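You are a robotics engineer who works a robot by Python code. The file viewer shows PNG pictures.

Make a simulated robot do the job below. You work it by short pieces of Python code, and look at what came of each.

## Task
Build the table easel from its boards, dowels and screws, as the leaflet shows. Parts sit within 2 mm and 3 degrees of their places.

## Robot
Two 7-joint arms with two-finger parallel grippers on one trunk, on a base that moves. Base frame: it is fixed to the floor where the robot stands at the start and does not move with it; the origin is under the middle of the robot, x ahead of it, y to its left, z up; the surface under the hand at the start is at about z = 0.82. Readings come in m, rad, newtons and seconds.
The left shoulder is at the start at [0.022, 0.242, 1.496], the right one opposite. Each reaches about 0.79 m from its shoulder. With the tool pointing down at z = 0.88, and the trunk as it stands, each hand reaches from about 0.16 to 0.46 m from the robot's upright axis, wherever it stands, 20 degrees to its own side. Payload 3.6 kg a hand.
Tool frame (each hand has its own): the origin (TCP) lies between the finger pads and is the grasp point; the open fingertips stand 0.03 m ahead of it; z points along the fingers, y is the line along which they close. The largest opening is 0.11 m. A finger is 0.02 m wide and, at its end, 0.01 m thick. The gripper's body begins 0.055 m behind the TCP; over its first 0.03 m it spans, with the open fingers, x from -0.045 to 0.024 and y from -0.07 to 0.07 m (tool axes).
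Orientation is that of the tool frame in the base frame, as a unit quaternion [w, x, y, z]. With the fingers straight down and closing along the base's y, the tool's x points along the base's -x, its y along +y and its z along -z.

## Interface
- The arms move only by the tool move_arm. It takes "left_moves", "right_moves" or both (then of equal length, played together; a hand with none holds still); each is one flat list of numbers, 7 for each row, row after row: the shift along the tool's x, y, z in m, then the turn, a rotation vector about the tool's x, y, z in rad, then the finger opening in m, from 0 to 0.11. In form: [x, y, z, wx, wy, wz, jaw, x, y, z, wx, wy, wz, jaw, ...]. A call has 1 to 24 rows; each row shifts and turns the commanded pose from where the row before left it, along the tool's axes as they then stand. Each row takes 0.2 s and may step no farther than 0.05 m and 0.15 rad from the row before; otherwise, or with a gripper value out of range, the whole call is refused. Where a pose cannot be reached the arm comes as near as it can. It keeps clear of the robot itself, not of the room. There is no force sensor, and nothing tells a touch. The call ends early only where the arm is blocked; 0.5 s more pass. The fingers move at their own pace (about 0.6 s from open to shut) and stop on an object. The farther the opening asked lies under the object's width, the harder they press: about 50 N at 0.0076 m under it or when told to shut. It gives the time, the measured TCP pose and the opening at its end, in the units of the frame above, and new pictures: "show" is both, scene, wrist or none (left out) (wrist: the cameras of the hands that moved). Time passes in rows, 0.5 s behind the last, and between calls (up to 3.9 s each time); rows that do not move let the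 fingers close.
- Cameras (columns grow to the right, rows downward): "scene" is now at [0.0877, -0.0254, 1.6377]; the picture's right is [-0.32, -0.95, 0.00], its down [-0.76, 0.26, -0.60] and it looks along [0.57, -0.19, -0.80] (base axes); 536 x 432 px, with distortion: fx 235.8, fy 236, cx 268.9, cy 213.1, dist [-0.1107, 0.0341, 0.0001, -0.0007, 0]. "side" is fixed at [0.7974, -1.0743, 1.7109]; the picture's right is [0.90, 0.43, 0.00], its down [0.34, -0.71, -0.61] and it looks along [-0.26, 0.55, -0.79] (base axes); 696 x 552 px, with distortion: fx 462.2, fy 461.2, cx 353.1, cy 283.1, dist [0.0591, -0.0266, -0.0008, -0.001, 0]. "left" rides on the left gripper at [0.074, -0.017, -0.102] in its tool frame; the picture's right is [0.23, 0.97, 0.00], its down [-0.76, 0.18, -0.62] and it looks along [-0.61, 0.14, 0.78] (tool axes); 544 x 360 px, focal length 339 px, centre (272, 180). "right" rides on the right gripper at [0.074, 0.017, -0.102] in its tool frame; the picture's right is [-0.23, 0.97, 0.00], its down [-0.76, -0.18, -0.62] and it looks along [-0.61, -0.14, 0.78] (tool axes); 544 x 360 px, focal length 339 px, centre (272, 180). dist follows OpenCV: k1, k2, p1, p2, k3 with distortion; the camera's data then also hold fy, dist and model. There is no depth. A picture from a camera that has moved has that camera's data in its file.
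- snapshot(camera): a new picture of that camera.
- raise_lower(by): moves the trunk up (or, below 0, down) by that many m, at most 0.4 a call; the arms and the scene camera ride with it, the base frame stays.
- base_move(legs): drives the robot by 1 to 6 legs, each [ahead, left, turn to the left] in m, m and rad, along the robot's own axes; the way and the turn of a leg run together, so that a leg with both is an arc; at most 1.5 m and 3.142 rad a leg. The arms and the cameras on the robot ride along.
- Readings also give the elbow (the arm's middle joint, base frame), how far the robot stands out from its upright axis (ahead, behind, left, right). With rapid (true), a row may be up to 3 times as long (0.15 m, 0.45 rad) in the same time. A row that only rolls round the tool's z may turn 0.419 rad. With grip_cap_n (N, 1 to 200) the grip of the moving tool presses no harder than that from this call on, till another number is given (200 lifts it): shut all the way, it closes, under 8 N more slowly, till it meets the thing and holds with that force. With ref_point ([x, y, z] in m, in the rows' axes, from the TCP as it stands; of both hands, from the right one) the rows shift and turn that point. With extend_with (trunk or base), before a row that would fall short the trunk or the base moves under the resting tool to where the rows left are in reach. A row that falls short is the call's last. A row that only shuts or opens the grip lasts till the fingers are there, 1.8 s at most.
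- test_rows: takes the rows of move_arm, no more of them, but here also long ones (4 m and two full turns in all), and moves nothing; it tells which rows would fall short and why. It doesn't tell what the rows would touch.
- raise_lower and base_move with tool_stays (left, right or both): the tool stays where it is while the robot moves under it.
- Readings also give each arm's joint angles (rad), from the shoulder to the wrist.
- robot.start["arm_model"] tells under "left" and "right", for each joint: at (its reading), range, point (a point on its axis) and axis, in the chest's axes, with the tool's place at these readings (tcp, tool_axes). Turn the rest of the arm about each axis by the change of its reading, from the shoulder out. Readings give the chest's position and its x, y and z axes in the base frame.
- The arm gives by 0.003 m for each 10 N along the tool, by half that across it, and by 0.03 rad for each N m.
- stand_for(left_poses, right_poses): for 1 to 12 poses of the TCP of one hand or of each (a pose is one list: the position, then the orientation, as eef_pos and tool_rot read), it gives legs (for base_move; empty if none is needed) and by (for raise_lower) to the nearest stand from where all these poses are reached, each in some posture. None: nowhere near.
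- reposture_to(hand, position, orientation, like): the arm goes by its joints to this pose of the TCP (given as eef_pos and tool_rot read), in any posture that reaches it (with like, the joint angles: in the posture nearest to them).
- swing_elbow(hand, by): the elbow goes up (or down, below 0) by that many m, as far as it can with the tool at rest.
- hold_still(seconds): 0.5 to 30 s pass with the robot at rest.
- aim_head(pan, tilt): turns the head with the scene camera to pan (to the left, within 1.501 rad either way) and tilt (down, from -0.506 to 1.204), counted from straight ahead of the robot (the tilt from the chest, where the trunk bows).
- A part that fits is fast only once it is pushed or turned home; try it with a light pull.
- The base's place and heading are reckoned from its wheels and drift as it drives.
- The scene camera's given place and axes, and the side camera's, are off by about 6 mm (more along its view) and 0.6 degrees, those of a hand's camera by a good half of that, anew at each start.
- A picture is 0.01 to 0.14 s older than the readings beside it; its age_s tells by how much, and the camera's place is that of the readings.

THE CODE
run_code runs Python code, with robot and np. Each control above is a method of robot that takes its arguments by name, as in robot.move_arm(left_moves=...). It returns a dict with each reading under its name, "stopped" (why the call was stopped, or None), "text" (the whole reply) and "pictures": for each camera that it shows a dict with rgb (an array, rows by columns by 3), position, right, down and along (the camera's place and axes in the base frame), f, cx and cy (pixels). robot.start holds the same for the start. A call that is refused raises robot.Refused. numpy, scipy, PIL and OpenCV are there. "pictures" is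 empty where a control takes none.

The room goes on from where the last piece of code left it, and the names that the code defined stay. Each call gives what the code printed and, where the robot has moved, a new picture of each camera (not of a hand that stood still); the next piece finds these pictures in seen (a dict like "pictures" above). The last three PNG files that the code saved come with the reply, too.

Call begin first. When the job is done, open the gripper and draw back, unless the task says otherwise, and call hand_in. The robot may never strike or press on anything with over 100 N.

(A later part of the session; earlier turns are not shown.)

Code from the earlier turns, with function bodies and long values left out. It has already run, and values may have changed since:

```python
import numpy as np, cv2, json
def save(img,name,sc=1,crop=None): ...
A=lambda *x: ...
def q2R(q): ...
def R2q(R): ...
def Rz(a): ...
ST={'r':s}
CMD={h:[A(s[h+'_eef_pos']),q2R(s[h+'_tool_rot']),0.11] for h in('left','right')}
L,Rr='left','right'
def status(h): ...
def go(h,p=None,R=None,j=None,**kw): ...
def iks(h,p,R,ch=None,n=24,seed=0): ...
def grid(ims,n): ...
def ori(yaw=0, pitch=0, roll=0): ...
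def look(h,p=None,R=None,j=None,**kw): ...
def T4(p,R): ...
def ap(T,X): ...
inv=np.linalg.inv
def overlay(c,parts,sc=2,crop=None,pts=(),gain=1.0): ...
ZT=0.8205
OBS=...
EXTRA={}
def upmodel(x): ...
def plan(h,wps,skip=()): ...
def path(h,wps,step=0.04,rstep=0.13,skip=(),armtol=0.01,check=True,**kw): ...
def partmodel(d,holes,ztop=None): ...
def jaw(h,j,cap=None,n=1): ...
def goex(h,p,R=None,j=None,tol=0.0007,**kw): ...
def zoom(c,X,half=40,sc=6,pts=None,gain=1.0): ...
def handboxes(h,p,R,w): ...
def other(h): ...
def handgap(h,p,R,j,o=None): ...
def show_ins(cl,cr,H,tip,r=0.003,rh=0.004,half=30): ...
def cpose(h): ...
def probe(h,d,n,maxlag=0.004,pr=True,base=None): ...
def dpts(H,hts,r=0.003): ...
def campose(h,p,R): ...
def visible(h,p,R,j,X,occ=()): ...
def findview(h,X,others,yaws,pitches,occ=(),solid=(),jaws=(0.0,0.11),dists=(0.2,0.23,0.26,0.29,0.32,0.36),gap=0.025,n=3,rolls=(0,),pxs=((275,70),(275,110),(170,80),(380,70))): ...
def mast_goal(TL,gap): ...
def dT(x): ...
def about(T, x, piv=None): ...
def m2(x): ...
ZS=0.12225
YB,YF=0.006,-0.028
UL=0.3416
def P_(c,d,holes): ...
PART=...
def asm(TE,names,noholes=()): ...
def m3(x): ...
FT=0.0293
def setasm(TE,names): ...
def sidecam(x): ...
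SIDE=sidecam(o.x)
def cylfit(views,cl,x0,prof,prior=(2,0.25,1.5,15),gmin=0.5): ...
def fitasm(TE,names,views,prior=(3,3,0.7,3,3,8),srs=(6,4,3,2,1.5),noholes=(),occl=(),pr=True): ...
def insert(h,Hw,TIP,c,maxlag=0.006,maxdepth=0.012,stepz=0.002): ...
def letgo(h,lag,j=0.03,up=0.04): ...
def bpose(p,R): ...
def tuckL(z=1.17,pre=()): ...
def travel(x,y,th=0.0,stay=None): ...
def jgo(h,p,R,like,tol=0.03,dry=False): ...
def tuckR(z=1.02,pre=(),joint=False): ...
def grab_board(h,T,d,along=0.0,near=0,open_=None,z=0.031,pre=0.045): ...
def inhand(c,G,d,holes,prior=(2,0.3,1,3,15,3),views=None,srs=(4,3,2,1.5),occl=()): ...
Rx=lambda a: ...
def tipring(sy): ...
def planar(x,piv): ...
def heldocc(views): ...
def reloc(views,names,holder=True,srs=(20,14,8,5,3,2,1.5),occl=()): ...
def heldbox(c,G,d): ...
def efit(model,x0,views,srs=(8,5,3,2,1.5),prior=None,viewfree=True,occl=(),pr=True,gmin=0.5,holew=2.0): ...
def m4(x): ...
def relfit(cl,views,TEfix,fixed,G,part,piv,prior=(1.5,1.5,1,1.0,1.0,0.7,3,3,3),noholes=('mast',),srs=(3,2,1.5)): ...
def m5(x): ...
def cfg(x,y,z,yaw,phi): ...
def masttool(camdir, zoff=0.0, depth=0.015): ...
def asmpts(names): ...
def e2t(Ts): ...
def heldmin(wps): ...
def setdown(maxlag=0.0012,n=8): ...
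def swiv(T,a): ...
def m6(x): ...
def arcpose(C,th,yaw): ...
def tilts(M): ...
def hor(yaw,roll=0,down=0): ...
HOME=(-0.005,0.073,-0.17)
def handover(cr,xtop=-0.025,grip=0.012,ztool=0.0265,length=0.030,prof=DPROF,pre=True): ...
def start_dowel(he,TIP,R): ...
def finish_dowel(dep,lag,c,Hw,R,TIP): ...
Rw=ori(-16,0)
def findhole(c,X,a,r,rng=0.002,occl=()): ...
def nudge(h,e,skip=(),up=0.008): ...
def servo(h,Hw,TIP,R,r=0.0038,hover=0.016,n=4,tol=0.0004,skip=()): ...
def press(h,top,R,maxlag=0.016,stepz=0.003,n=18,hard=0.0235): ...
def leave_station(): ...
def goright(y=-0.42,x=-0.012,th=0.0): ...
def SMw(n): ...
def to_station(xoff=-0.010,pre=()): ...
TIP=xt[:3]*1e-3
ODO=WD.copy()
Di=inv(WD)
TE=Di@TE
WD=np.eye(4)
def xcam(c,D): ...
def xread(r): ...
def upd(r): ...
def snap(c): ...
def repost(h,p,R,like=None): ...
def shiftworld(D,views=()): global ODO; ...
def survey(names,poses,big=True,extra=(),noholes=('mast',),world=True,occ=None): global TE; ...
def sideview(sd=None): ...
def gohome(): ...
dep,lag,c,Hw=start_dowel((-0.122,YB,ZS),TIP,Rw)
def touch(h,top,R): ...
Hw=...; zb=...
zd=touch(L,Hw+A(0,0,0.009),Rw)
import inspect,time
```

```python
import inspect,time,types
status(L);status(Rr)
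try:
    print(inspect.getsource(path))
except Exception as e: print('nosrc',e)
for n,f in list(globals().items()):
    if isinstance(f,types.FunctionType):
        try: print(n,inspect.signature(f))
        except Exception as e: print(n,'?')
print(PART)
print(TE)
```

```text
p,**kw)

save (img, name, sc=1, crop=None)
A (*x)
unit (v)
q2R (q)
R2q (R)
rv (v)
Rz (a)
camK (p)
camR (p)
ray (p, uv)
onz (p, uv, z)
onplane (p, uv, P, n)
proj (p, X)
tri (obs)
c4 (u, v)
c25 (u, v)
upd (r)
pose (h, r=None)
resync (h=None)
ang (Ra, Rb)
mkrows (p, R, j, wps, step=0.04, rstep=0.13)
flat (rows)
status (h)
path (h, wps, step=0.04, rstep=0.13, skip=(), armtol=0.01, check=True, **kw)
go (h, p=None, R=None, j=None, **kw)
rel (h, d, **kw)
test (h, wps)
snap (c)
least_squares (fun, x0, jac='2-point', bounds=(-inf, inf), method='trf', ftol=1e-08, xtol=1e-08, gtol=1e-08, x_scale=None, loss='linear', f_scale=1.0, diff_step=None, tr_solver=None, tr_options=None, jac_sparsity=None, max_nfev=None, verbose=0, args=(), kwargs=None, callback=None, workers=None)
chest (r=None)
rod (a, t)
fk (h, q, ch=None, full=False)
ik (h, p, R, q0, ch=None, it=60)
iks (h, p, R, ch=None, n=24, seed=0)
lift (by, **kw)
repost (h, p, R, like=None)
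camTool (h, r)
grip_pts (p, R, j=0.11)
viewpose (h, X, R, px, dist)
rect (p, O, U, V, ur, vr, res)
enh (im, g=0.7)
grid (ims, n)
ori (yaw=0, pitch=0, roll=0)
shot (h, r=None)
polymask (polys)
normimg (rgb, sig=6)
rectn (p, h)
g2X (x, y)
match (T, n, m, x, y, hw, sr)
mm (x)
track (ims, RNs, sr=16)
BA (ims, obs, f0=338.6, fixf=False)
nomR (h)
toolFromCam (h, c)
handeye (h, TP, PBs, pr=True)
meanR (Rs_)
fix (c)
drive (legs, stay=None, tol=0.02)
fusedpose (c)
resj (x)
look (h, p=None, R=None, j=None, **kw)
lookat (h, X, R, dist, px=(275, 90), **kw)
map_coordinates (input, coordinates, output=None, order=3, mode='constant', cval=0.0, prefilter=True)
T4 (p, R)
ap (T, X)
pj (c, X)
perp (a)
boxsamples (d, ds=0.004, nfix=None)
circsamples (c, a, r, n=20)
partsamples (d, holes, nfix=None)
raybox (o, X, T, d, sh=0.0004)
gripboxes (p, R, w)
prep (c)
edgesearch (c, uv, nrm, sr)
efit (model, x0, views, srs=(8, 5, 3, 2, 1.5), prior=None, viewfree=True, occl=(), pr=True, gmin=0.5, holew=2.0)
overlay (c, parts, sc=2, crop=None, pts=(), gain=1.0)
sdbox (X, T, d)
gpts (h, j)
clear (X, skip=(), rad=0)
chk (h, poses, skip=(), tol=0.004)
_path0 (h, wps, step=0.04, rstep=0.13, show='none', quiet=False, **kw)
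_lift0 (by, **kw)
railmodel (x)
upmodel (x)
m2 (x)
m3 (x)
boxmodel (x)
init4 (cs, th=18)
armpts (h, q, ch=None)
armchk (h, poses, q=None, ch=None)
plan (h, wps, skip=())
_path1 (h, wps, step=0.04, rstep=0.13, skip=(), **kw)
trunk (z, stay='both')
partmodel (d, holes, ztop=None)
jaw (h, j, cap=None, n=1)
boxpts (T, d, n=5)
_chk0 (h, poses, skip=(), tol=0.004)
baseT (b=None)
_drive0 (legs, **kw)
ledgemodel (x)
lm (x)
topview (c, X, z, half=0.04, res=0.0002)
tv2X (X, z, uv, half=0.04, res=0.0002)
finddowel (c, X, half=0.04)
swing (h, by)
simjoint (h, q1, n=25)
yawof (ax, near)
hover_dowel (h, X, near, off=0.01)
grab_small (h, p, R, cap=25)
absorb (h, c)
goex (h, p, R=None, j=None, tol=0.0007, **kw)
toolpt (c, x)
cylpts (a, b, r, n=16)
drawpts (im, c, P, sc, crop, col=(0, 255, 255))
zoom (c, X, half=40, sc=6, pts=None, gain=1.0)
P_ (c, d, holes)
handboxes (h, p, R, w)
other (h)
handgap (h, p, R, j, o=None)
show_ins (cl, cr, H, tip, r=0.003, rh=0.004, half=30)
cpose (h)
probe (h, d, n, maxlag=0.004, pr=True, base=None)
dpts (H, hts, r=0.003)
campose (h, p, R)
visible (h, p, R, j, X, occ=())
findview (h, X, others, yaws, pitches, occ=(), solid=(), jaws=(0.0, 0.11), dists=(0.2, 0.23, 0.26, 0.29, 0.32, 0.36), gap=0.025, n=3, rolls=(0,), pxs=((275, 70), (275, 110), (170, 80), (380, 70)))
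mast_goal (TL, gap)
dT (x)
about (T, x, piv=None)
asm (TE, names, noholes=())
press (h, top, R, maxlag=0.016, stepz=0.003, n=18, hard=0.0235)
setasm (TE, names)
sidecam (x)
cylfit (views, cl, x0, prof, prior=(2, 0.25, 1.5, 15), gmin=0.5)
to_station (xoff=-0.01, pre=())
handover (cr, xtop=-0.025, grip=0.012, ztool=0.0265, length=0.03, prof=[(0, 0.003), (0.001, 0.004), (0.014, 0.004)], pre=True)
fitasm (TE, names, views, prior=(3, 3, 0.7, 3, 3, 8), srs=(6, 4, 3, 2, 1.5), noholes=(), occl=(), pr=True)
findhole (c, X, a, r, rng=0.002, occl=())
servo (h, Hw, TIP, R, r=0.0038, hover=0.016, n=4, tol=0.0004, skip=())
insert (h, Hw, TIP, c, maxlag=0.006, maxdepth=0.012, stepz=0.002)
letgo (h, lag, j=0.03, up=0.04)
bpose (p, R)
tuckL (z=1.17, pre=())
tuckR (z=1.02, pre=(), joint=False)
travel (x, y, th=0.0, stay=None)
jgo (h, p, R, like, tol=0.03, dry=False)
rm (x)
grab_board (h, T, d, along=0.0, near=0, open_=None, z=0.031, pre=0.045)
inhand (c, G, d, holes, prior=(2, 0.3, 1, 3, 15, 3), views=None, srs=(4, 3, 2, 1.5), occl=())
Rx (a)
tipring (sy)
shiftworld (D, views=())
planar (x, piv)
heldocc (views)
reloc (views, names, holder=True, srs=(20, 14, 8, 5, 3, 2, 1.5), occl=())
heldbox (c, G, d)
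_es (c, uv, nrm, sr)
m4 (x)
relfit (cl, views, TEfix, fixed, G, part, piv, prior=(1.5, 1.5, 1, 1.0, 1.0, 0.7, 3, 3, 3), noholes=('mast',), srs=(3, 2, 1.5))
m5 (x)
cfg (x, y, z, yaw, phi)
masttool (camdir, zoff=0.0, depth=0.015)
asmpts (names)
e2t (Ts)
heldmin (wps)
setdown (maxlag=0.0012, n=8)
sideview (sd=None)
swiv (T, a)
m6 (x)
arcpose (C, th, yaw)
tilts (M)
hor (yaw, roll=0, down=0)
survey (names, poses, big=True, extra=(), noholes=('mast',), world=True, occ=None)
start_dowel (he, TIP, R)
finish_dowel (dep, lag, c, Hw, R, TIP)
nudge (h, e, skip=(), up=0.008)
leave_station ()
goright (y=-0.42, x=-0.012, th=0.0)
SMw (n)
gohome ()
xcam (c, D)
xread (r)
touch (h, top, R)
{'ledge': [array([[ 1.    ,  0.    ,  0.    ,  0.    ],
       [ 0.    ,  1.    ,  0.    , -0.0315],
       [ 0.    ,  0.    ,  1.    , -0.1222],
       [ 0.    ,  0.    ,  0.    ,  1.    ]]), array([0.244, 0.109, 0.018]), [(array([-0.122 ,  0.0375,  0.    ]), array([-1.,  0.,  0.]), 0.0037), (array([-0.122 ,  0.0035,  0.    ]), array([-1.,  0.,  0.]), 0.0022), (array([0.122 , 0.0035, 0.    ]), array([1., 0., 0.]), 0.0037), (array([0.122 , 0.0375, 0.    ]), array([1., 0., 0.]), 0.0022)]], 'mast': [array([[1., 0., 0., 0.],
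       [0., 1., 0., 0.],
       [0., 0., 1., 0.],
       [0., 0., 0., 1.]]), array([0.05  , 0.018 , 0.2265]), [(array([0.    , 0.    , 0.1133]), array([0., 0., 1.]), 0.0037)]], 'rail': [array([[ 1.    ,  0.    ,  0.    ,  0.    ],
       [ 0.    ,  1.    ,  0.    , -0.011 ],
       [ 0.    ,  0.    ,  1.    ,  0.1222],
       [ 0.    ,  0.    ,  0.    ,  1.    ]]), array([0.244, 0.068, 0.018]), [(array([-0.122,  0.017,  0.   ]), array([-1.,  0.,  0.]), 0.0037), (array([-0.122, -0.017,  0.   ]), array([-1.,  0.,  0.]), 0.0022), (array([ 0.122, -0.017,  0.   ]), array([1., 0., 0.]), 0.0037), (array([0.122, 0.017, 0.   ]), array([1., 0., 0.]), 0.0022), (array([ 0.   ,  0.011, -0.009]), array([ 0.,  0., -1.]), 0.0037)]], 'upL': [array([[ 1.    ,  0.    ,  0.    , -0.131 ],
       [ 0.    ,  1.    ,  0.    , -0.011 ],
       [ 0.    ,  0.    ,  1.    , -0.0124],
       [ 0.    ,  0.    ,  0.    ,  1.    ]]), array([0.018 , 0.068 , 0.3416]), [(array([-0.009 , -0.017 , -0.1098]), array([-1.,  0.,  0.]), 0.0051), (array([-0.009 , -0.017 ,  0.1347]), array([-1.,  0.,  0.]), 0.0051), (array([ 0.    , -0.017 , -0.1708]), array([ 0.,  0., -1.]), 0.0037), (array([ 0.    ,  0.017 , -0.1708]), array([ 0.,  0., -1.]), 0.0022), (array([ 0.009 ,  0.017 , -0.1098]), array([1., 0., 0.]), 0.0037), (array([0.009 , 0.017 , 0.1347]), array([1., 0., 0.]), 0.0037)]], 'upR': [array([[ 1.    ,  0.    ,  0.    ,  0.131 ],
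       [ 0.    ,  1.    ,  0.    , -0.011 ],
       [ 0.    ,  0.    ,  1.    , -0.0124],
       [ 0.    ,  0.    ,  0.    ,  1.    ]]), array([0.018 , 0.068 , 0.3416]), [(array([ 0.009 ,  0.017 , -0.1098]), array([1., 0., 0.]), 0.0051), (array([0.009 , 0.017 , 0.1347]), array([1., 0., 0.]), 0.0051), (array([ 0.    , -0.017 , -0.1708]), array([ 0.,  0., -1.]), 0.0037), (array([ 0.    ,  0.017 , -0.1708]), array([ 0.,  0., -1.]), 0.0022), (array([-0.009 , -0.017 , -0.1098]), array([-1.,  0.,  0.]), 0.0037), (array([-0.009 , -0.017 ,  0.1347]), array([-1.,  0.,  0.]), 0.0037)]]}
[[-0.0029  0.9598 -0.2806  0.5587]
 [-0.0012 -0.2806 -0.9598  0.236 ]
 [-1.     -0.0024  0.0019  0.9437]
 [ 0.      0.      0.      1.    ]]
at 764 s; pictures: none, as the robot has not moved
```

```python
status(L);status(Rr)
print(ST['r'].keys())
print(CMD)
print(OBS.keys() if isinstance(OBS,dict) else OBS)
for k,v in OBS.items(): print(k,np.round(v[0][:3,3],4),np.round(v[1],3), np.round(np.degrees(np.arctan2(v[0][1,0],v[0][0,0])),1))
print('EXTRA',EXTRA)
print(ODO)
c=snap('scene'); save(c['rgb'],'a.png',2)
c2=snap('side'); save(c2['rgb'],'b.png',2)
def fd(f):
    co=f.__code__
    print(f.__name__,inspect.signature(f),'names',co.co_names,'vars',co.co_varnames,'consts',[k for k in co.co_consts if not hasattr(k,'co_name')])
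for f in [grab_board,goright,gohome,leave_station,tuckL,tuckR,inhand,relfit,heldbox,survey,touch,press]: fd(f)
```

```text
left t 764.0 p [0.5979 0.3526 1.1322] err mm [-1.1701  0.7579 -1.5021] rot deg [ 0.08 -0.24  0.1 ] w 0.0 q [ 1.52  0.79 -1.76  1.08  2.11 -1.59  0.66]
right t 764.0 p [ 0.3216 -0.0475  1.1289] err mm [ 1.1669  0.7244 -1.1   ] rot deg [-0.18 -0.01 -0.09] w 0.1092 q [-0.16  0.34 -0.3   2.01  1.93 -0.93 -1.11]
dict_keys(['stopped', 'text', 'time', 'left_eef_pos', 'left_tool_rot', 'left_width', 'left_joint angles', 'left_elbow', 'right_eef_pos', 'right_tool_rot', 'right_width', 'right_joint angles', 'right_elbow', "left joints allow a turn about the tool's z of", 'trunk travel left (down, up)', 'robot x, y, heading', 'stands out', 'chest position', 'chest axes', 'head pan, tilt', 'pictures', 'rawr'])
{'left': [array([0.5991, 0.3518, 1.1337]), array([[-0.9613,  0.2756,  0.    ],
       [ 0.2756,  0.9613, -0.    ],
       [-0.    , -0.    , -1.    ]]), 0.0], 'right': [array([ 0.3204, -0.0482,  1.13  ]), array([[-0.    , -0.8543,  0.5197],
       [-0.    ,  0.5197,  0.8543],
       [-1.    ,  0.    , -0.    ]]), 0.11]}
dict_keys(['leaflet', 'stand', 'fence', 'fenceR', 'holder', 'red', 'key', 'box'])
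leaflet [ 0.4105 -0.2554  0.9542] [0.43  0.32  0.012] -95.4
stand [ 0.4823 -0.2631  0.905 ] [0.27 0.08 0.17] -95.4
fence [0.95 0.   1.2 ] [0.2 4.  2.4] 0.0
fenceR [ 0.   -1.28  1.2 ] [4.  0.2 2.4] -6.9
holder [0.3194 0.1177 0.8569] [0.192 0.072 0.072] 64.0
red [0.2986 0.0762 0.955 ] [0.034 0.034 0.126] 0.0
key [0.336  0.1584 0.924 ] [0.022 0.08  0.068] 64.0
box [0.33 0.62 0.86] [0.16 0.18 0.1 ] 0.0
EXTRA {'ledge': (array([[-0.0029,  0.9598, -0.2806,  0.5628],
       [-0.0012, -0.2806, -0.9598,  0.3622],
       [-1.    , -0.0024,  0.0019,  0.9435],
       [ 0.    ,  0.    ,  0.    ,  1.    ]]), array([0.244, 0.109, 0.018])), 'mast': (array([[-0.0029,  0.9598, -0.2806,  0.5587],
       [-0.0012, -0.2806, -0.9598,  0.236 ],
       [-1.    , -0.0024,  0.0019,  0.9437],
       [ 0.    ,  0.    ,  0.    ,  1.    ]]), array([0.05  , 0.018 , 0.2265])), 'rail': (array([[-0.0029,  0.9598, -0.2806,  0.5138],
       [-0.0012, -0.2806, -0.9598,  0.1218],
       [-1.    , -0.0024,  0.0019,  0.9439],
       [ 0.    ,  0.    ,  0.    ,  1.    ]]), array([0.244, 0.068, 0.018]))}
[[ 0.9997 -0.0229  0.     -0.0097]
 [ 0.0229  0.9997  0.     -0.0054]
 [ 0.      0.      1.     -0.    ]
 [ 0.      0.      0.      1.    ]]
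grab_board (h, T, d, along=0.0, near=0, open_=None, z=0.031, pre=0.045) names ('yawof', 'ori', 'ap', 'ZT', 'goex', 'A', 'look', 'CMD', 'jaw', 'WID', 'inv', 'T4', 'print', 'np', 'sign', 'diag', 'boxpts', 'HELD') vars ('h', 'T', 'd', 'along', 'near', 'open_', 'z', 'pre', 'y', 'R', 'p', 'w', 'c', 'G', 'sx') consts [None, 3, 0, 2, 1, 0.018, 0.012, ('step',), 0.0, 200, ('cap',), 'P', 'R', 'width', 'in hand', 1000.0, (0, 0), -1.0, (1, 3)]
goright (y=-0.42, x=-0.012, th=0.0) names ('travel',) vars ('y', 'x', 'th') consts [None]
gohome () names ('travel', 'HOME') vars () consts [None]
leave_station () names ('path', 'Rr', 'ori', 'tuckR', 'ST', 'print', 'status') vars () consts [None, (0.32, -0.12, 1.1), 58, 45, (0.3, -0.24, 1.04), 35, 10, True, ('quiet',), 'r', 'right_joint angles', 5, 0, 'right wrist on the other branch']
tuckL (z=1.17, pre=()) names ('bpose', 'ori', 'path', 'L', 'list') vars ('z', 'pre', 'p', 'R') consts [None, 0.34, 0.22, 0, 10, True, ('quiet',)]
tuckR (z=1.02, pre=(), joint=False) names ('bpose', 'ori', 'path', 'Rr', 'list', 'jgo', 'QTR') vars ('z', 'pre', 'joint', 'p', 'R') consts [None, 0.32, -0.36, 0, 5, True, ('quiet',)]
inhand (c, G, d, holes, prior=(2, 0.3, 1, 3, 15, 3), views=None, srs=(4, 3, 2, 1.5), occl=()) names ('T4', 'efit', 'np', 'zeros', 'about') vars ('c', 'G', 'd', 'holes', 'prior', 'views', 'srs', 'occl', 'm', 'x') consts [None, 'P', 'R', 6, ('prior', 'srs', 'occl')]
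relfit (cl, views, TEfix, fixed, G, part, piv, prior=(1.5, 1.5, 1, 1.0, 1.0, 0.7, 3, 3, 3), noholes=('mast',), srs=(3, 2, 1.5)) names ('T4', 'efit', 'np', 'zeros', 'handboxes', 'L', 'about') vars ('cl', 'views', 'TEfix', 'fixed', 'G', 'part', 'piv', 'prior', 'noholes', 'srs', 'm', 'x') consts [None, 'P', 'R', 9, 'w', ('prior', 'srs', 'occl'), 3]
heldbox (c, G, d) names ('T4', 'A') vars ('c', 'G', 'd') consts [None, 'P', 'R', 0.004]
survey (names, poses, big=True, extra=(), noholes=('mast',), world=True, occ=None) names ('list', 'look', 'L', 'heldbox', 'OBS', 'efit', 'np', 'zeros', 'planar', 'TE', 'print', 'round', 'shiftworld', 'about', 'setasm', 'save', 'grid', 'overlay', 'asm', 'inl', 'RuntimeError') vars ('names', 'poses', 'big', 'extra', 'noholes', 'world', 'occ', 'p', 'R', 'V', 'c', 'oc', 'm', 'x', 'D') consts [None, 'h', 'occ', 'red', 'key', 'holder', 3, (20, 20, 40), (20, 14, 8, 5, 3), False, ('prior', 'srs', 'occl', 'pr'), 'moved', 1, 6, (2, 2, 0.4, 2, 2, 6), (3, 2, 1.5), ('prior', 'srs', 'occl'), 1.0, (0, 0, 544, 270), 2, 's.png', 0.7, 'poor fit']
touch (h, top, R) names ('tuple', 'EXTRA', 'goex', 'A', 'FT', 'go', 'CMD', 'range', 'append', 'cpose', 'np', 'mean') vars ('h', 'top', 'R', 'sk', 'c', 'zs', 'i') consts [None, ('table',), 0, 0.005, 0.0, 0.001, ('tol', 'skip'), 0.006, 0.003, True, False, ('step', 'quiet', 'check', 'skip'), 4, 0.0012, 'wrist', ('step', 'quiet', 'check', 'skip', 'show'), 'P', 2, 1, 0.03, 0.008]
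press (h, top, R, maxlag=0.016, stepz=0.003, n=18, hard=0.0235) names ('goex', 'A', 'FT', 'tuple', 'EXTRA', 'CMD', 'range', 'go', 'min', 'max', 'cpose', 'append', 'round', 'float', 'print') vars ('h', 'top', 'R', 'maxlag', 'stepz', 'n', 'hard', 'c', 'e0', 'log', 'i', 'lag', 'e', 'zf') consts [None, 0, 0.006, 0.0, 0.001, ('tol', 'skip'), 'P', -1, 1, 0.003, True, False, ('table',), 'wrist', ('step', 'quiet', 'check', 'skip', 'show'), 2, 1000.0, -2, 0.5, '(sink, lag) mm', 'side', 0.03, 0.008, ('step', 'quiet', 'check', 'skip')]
at 764 s; pictures: a.png, b.png
```

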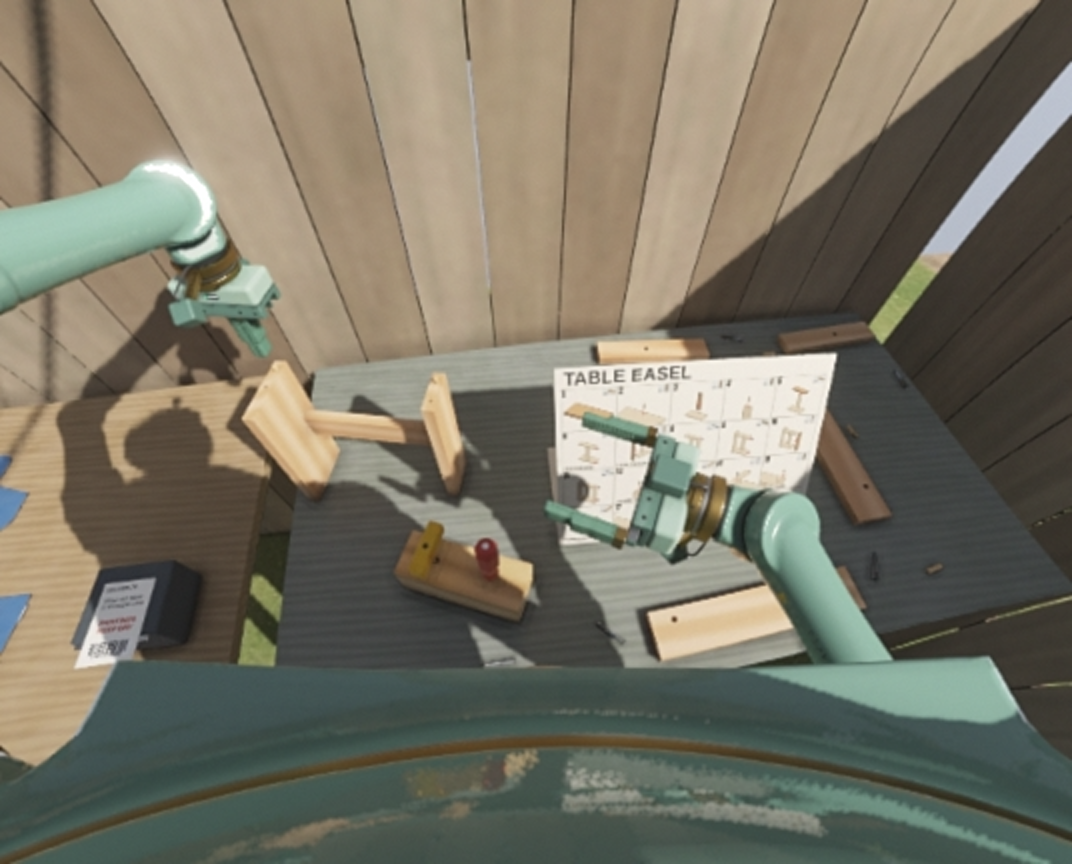

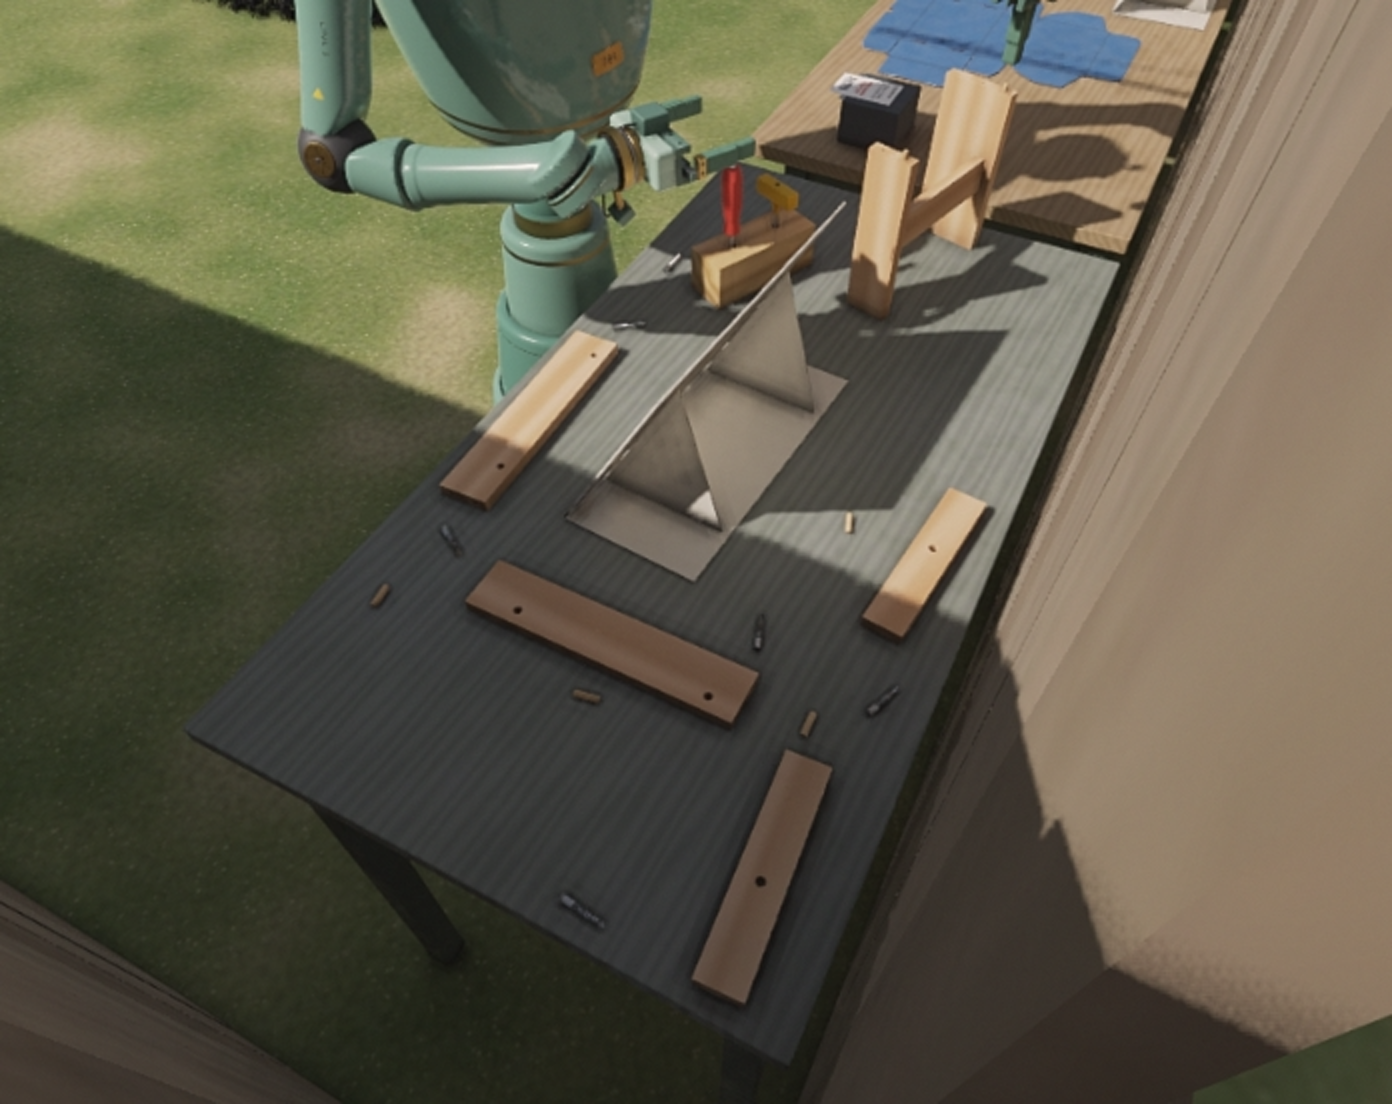

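```python
print(ST['r']['stands out'], ST['r']['chest position'])
tuckL(z=1.19,pre=[((0.55,0.30,1.19),ori(-16,0))])
leave_station()
goright(y=-0.52)
status(L);status(Rr)
print(ST['r']['stands out'], ST['r']['chest position'],ST['r']['robot x, y, heading'])
for yaw in (-90,90):
    for p in [(0.185,-0.32,0.852),(0.22,-0.32,1.0)]:
        s=iks(L,A(*p),ori(yaw,0))
        print(yaw,p,[np.round(q,2) if not isinstance(q,tuple) else q for q in s[:2]])
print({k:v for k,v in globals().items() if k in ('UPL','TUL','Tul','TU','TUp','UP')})
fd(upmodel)
```

```text
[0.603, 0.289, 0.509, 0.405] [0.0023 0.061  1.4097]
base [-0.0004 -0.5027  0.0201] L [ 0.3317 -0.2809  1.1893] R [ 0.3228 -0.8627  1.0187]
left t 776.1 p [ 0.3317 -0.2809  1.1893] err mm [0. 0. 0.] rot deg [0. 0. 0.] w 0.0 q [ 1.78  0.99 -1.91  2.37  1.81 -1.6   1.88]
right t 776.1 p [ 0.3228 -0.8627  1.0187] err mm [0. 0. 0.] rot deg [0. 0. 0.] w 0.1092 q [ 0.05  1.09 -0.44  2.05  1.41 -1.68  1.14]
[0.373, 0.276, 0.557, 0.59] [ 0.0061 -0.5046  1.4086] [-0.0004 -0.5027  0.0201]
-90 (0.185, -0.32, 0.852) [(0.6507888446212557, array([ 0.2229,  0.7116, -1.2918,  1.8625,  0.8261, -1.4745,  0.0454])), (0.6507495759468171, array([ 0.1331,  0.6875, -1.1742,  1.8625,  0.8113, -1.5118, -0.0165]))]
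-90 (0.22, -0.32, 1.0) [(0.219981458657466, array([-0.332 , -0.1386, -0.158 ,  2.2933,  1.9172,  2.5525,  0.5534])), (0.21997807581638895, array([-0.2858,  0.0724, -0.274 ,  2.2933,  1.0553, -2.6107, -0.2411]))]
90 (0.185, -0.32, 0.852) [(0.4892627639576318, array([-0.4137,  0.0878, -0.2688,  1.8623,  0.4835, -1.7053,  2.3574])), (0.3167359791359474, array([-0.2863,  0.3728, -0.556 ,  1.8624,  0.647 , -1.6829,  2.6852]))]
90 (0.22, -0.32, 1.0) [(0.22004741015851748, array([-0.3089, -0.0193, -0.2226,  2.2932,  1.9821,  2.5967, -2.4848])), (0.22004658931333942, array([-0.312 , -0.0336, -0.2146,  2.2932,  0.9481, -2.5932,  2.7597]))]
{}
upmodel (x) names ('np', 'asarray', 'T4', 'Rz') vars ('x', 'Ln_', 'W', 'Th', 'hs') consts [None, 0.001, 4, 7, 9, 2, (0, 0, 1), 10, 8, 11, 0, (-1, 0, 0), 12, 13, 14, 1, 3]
at 776 s; pictures: scene, right, left, side
```

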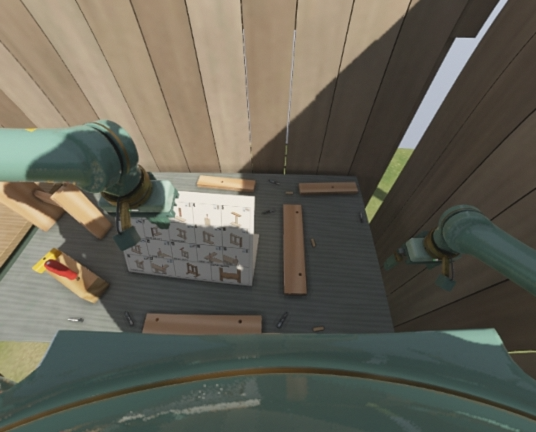

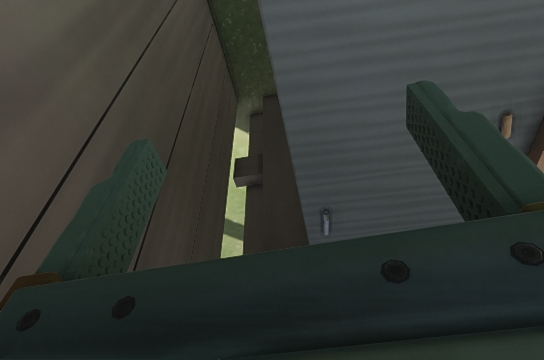

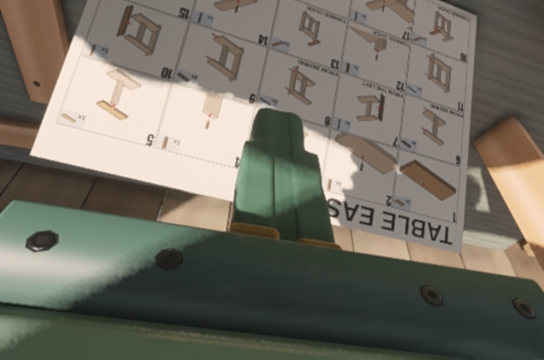

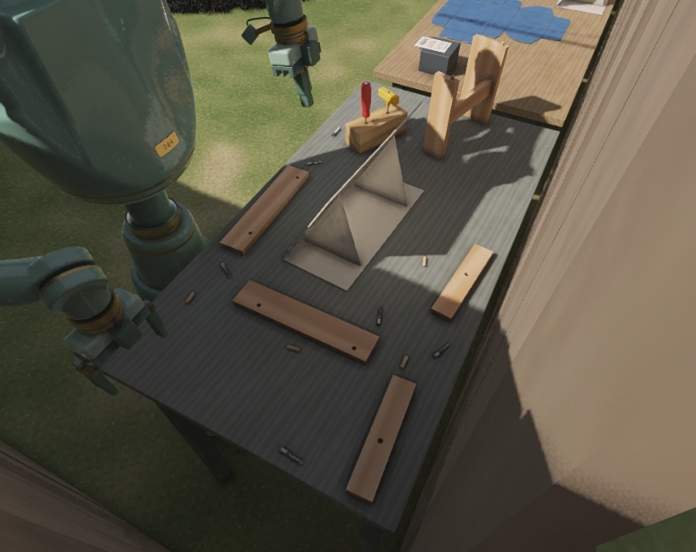

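```python
print(ori(0,20)[:,2], ori(-90,0)[:,0])
wps=[((0.27,-0.27,1.12),ori(-45,0),0.11),((0.225,-0.25,1.02),ori(-88,0),0.11)]
print(plan(L,wps))
path(L,wps,quiet=True)
v1=look(L); status(L)
v2=look(L,(0.215,-0.13,1.0),ori(-88,0)); status(L)
# model: board frame x along length (toward bottom), y across, z up
dU=A(UL,0.068,0.018)
hU=[(A(UL/2-0.061,0.017,0.009),A(0,0,1.),0.0051),(A(UL/2-0.3055,0.017,0.009),A(0,0,1.),0.0051)]
T0=T4(A(0.19,-0.31,ZT+0.009),Rz(np.radians(-92)))
save(grid([overlay(v,[(T0,dU,hU)],sc=2) for v in (v1,v2)],1),'a.png')
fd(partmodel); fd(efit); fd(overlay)
```

```text
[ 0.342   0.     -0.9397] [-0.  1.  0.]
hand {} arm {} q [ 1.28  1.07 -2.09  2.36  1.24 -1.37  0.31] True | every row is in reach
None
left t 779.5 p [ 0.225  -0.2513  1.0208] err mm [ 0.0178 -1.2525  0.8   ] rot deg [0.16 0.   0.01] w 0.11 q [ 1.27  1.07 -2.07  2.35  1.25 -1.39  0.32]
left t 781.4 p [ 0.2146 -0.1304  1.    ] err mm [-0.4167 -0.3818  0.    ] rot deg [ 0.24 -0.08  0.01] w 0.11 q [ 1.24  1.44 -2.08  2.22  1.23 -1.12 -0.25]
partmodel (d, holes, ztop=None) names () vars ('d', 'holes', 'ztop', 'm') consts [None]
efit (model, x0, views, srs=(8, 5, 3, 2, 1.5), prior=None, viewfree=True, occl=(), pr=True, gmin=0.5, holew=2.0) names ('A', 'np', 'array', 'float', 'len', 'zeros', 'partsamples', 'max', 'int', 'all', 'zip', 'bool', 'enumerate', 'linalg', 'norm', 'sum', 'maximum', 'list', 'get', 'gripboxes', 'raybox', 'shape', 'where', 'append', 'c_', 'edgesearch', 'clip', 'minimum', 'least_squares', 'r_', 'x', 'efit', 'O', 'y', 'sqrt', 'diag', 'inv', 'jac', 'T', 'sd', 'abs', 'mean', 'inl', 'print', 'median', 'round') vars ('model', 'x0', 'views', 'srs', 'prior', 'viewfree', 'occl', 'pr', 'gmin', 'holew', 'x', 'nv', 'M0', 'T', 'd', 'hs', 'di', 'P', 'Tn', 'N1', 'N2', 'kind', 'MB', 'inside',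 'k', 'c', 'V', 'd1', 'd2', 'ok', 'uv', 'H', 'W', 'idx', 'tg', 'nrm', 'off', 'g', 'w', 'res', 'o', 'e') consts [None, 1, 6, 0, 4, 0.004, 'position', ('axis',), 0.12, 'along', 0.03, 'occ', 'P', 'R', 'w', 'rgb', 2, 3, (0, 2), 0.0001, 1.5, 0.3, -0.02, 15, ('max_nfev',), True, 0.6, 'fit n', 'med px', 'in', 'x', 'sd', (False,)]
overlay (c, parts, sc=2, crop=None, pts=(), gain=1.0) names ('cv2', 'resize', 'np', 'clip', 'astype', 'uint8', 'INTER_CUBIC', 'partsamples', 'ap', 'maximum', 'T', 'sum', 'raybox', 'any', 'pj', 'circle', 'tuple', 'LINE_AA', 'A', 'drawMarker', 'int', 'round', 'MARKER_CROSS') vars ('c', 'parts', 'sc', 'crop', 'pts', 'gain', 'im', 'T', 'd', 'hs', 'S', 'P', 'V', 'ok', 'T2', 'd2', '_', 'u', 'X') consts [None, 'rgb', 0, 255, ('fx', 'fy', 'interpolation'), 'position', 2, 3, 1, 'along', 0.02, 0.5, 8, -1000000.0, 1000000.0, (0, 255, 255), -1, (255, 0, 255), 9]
at 781 s; pictures: scene, left, side, a.png
```

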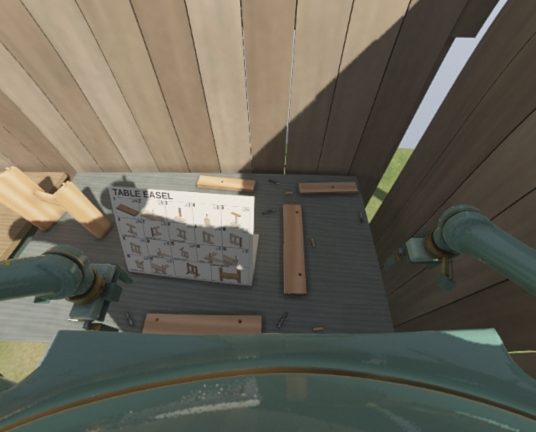

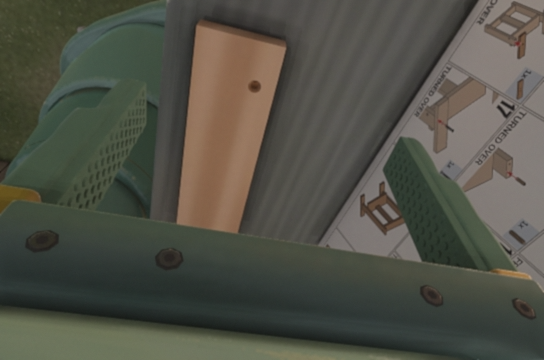

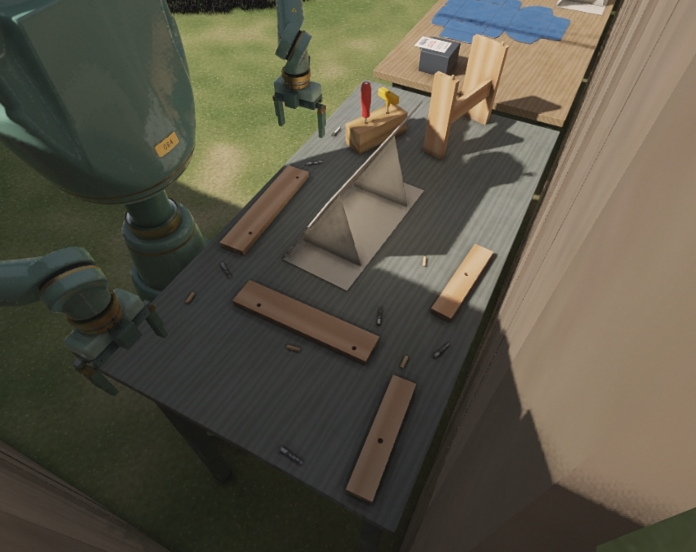

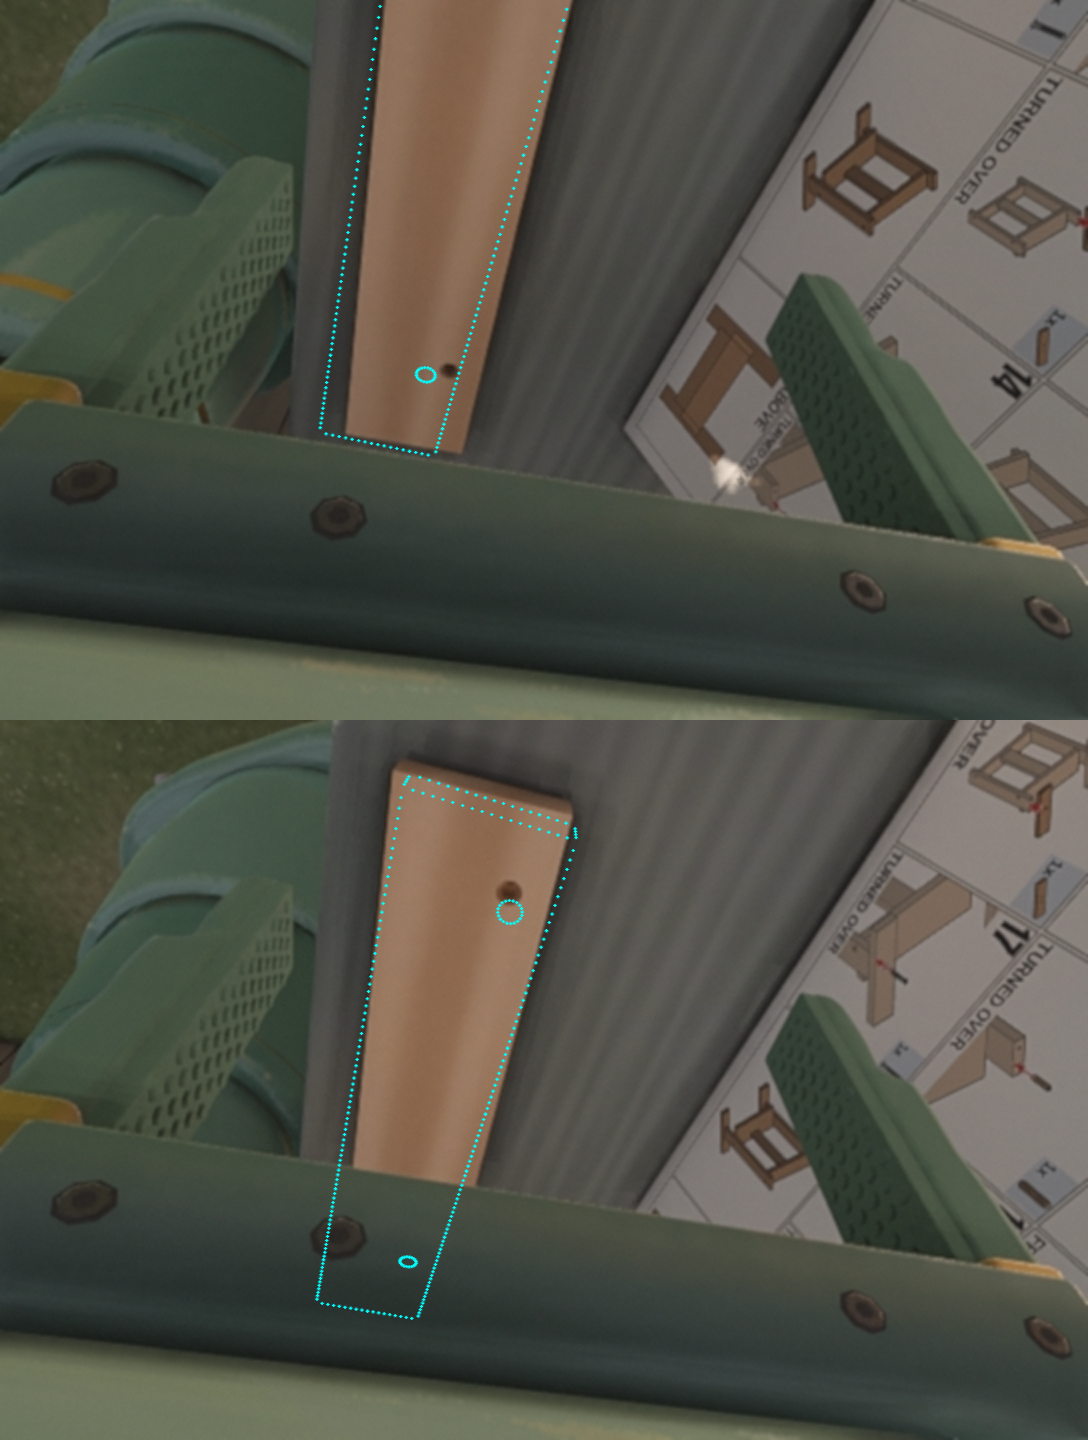

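```python
def upfit(views,T0,side=1,free=False,srs=(14,10,6,4,3,2,1.5)):
    def m(x):
        T=T4(T0[:3,3]+A(x[0],x[1],x[3])*1e-3,Rz(x[2]*1e-3)@T0[:3,:3])
        hs=[(A(UL/2-0.061+x[4]*1e-3,side*0.017+x[6]*1e-3,0.009),A(0,0,1.),0.0051),(A(UL/2-0.3055+x[5]*1e-3,side*0.017+x[7]*1e-3,0.009),A(0,0,1.),0.0051)]
        return [(T,dU,hs)]
    e=3 if free else 0.01
    x=efit(m,np.zeros(8),views,srs=srs,prior=(20,20,100,0.5,e,e,e,e))
    return m(x)[0]
P=upfit([v1,v2],T4(A(0.198,-0.304,ZT+0.009),Rz(np.radians(-89.5))))
TU=P[0]; print(TU)
P2=upfit([v1,v2],TU,free=True,srs=(3,2,1.5))
save(grid([overlay(v,[P],sc=2,crop=(100,0,400,250)) for v in (v1,v2)],2),'a.png')
```

```text
fit n 279 med px 0.19 in 0.96 x [-2.49  1.01 13.03  1.27  0.   -0.   -0.   -0.  ] sd [0.39 0.45 1.44 0.38 0.01 0.01 0.01 0.01]
[[ 0.0218  0.9998  0.      0.1955]
 [-0.9998  0.0218  0.     -0.303 ]
 [ 0.      0.      1.      0.8308]
 [ 0.      0.      0.      1.    ]]
fit n 278 med px 0.13 in 0.95 x [ 0.    0.45  0.06  0.76 -0.9  -0.47  0.33 -0.32] sd [0.39 0.52 1.41 0.38 0.89 0.22 0.39 0.19]
at 781 s; pictures: a.png
```

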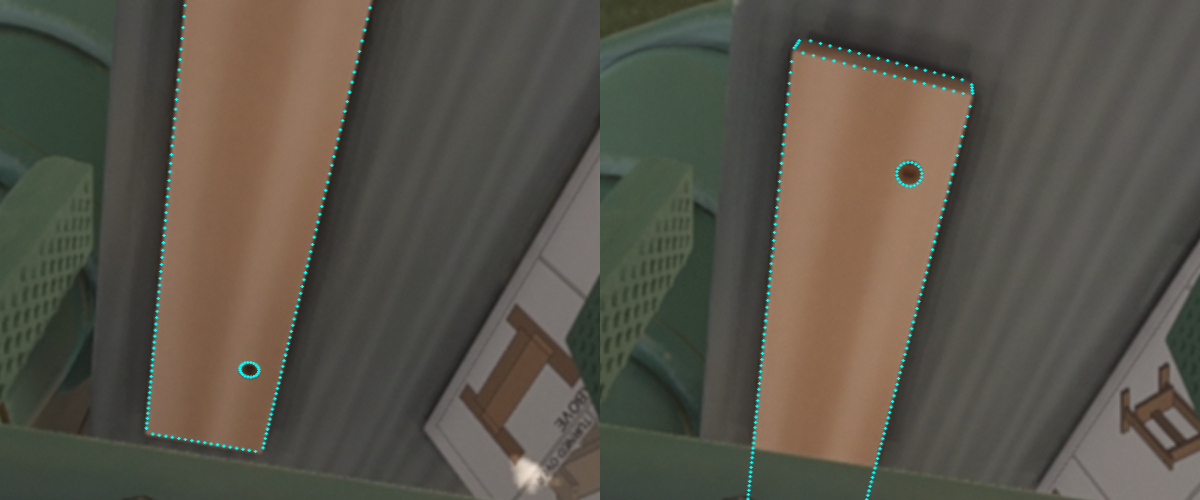

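```python
TU[2,3]=ZT+0.009
go(L,(0.20,-0.30,0.97),ori(-88.7,0),quiet=True)
Gx=grab_board(L,TU,dU,along=0.0,near=-90,open_=0.095)
c=look(L)
GU=inv(T4(c['P'],c['R']))@TU
print(np.round(GU,4)); print(np.round(Gx,4)); status(L)
go(L,CMD[L][0]+A(0.005,0,0.05),step=0.02,quiet=True,skip=('table',))
c=look(L); status(L)
GU2=inhand(c,GU,dU,hU)
print(np.round(GU2,4))
save(overlay(c,[(T4(c['P'],c['R'])@GU2,dU,hU)],sc=2),'a.png')
```

```text
width 0.0676 in hand [-0.023   0.2892 21.3542]
[[-1.     -0.0013 -0.0008  0.0001]
 [-0.0013  1.     -0.0013  0.0003]
 [ 0.0008 -0.0013 -1.      0.0214]
 [ 0.      0.      0.      1.    ]]
[[-1.      0.      0.     -0.    ]
 [ 0.      1.      0.      0.    ]
 [ 0.      0.     -1.      0.0214]
 [ 0.      0.      0.      1.    ]]
left t 787.9 p [ 0.1952 -0.303   0.8501] err mm [-0.2824  0.0087 -1.4   ] rot deg [-0.08  0.08  0.03] w 0.0676 q [ 0.87  0.69 -2.1   1.86  0.87 -1.13  0.42]
left t 789.5 p [ 0.2011 -0.3035  0.9017] err mm [ 0.6069 -0.5263  0.2   ] rot deg [-0.08  0.08  0.03] w 0.0676 q [ 0.98  0.75 -2.11  2.03  0.96 -1.24  0.46]
fit n 34 med px 0.04 in 1.0 x [-0.   -0.03  0.23  0.03 -2.43 -0.21] sd [2.   0.09 0.28 3.   7.03 2.17]
[[-1.     -0.0011  0.0016  0.0001]
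 [-0.0011  1.     -0.0013  0.0003]
 [-0.0016 -0.0013 -1.      0.0216]
 [ 0.      0.      0.      1.    ]]
at 790 s; pictures: scene, left, side, a.png
```

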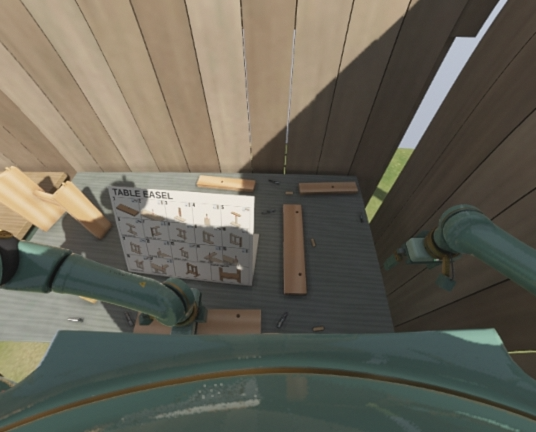

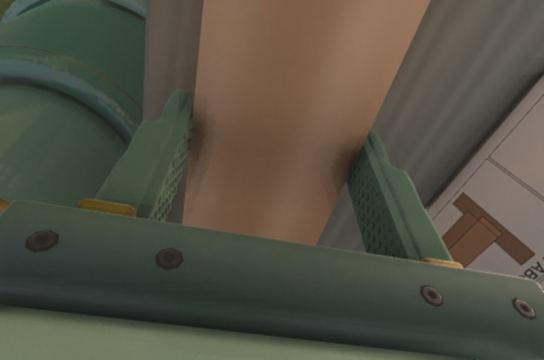

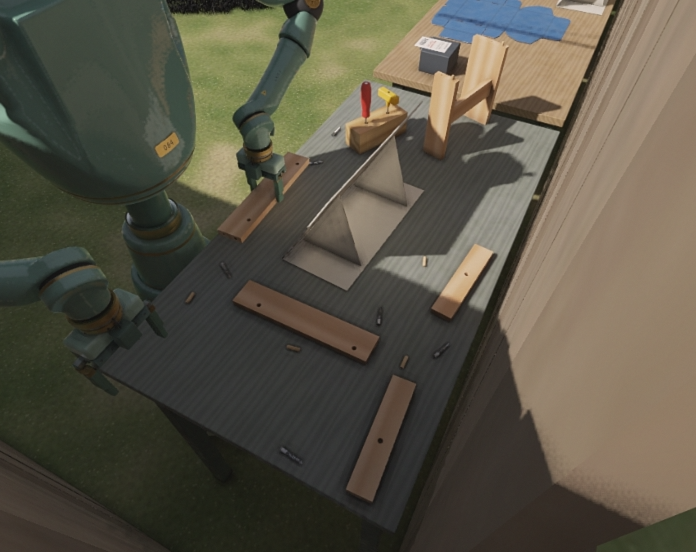

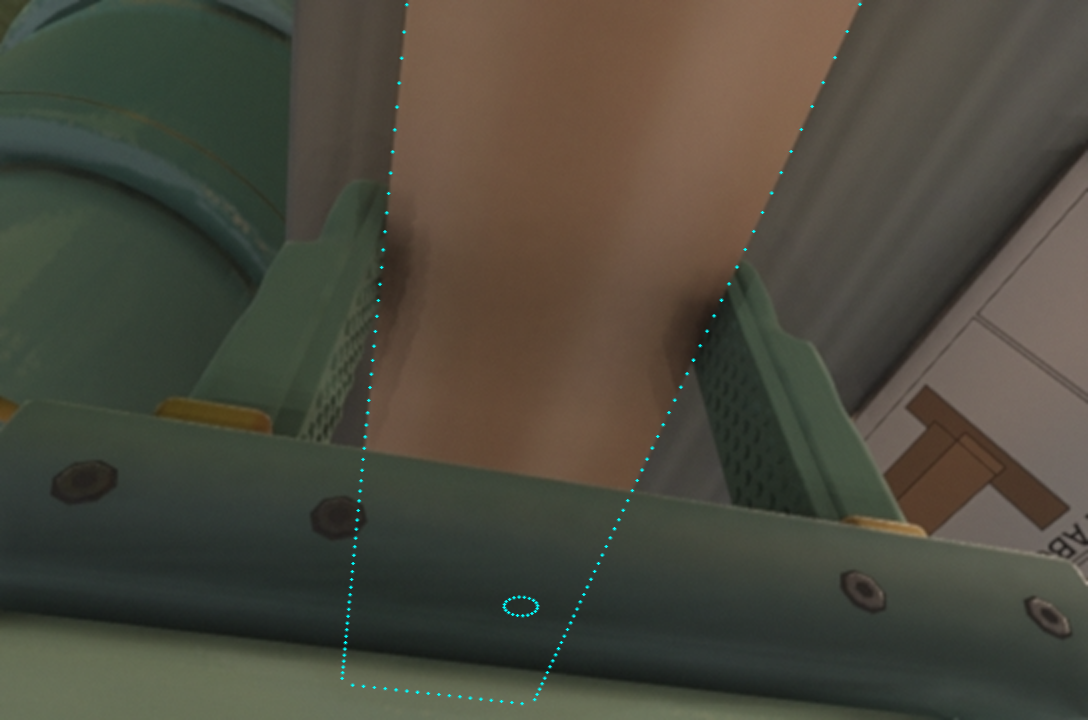

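```python
GU=GU2.copy()
wps=[((0.235,-0.30,1.0),ori(-90,0)),((0.30,-0.29,1.13),ori(-90,0)),((0.40,-0.28,1.19),ori(-90,0))]
path(L,wps,quiet=True); status(L)
gohome()
status(L)
wps=[((0.47,0.24,1.19),ori(-90,0)),((0.49,0.24,1.19),ori(-10,0)),((0.52,0.24,1.19),ori(74,0))]
plan(L,wps)
```

```text
left t 792.1 p [ 0.3987 -0.2802  1.1913] err mm [-1.3005 -0.2379  1.3   ] rot deg [-0.   -0.    0.15] w 0.0676 q [ 1.74  0.85 -1.85  1.97  2.1  -1.65  0.02]
base [-0.0124  0.0656 -0.1609] L [0.4247 0.2141 1.1881] R [ 0.2446 -0.3452  1.0174]
left t 796.8 p [0.4247 0.2141 1.1881] err mm [0. 0. 0.] rot deg [0. 0. 0.] w 0.0676 q [ 1.74  0.85 -1.85  1.97  2.09 -1.65  0.02]
hand {} arm {} q [ 2.    0.63 -2.31  1.55  2.32 -1.32  2.53] True | every row is in reach
at 797 s; pictures: scene, right, left, side
```

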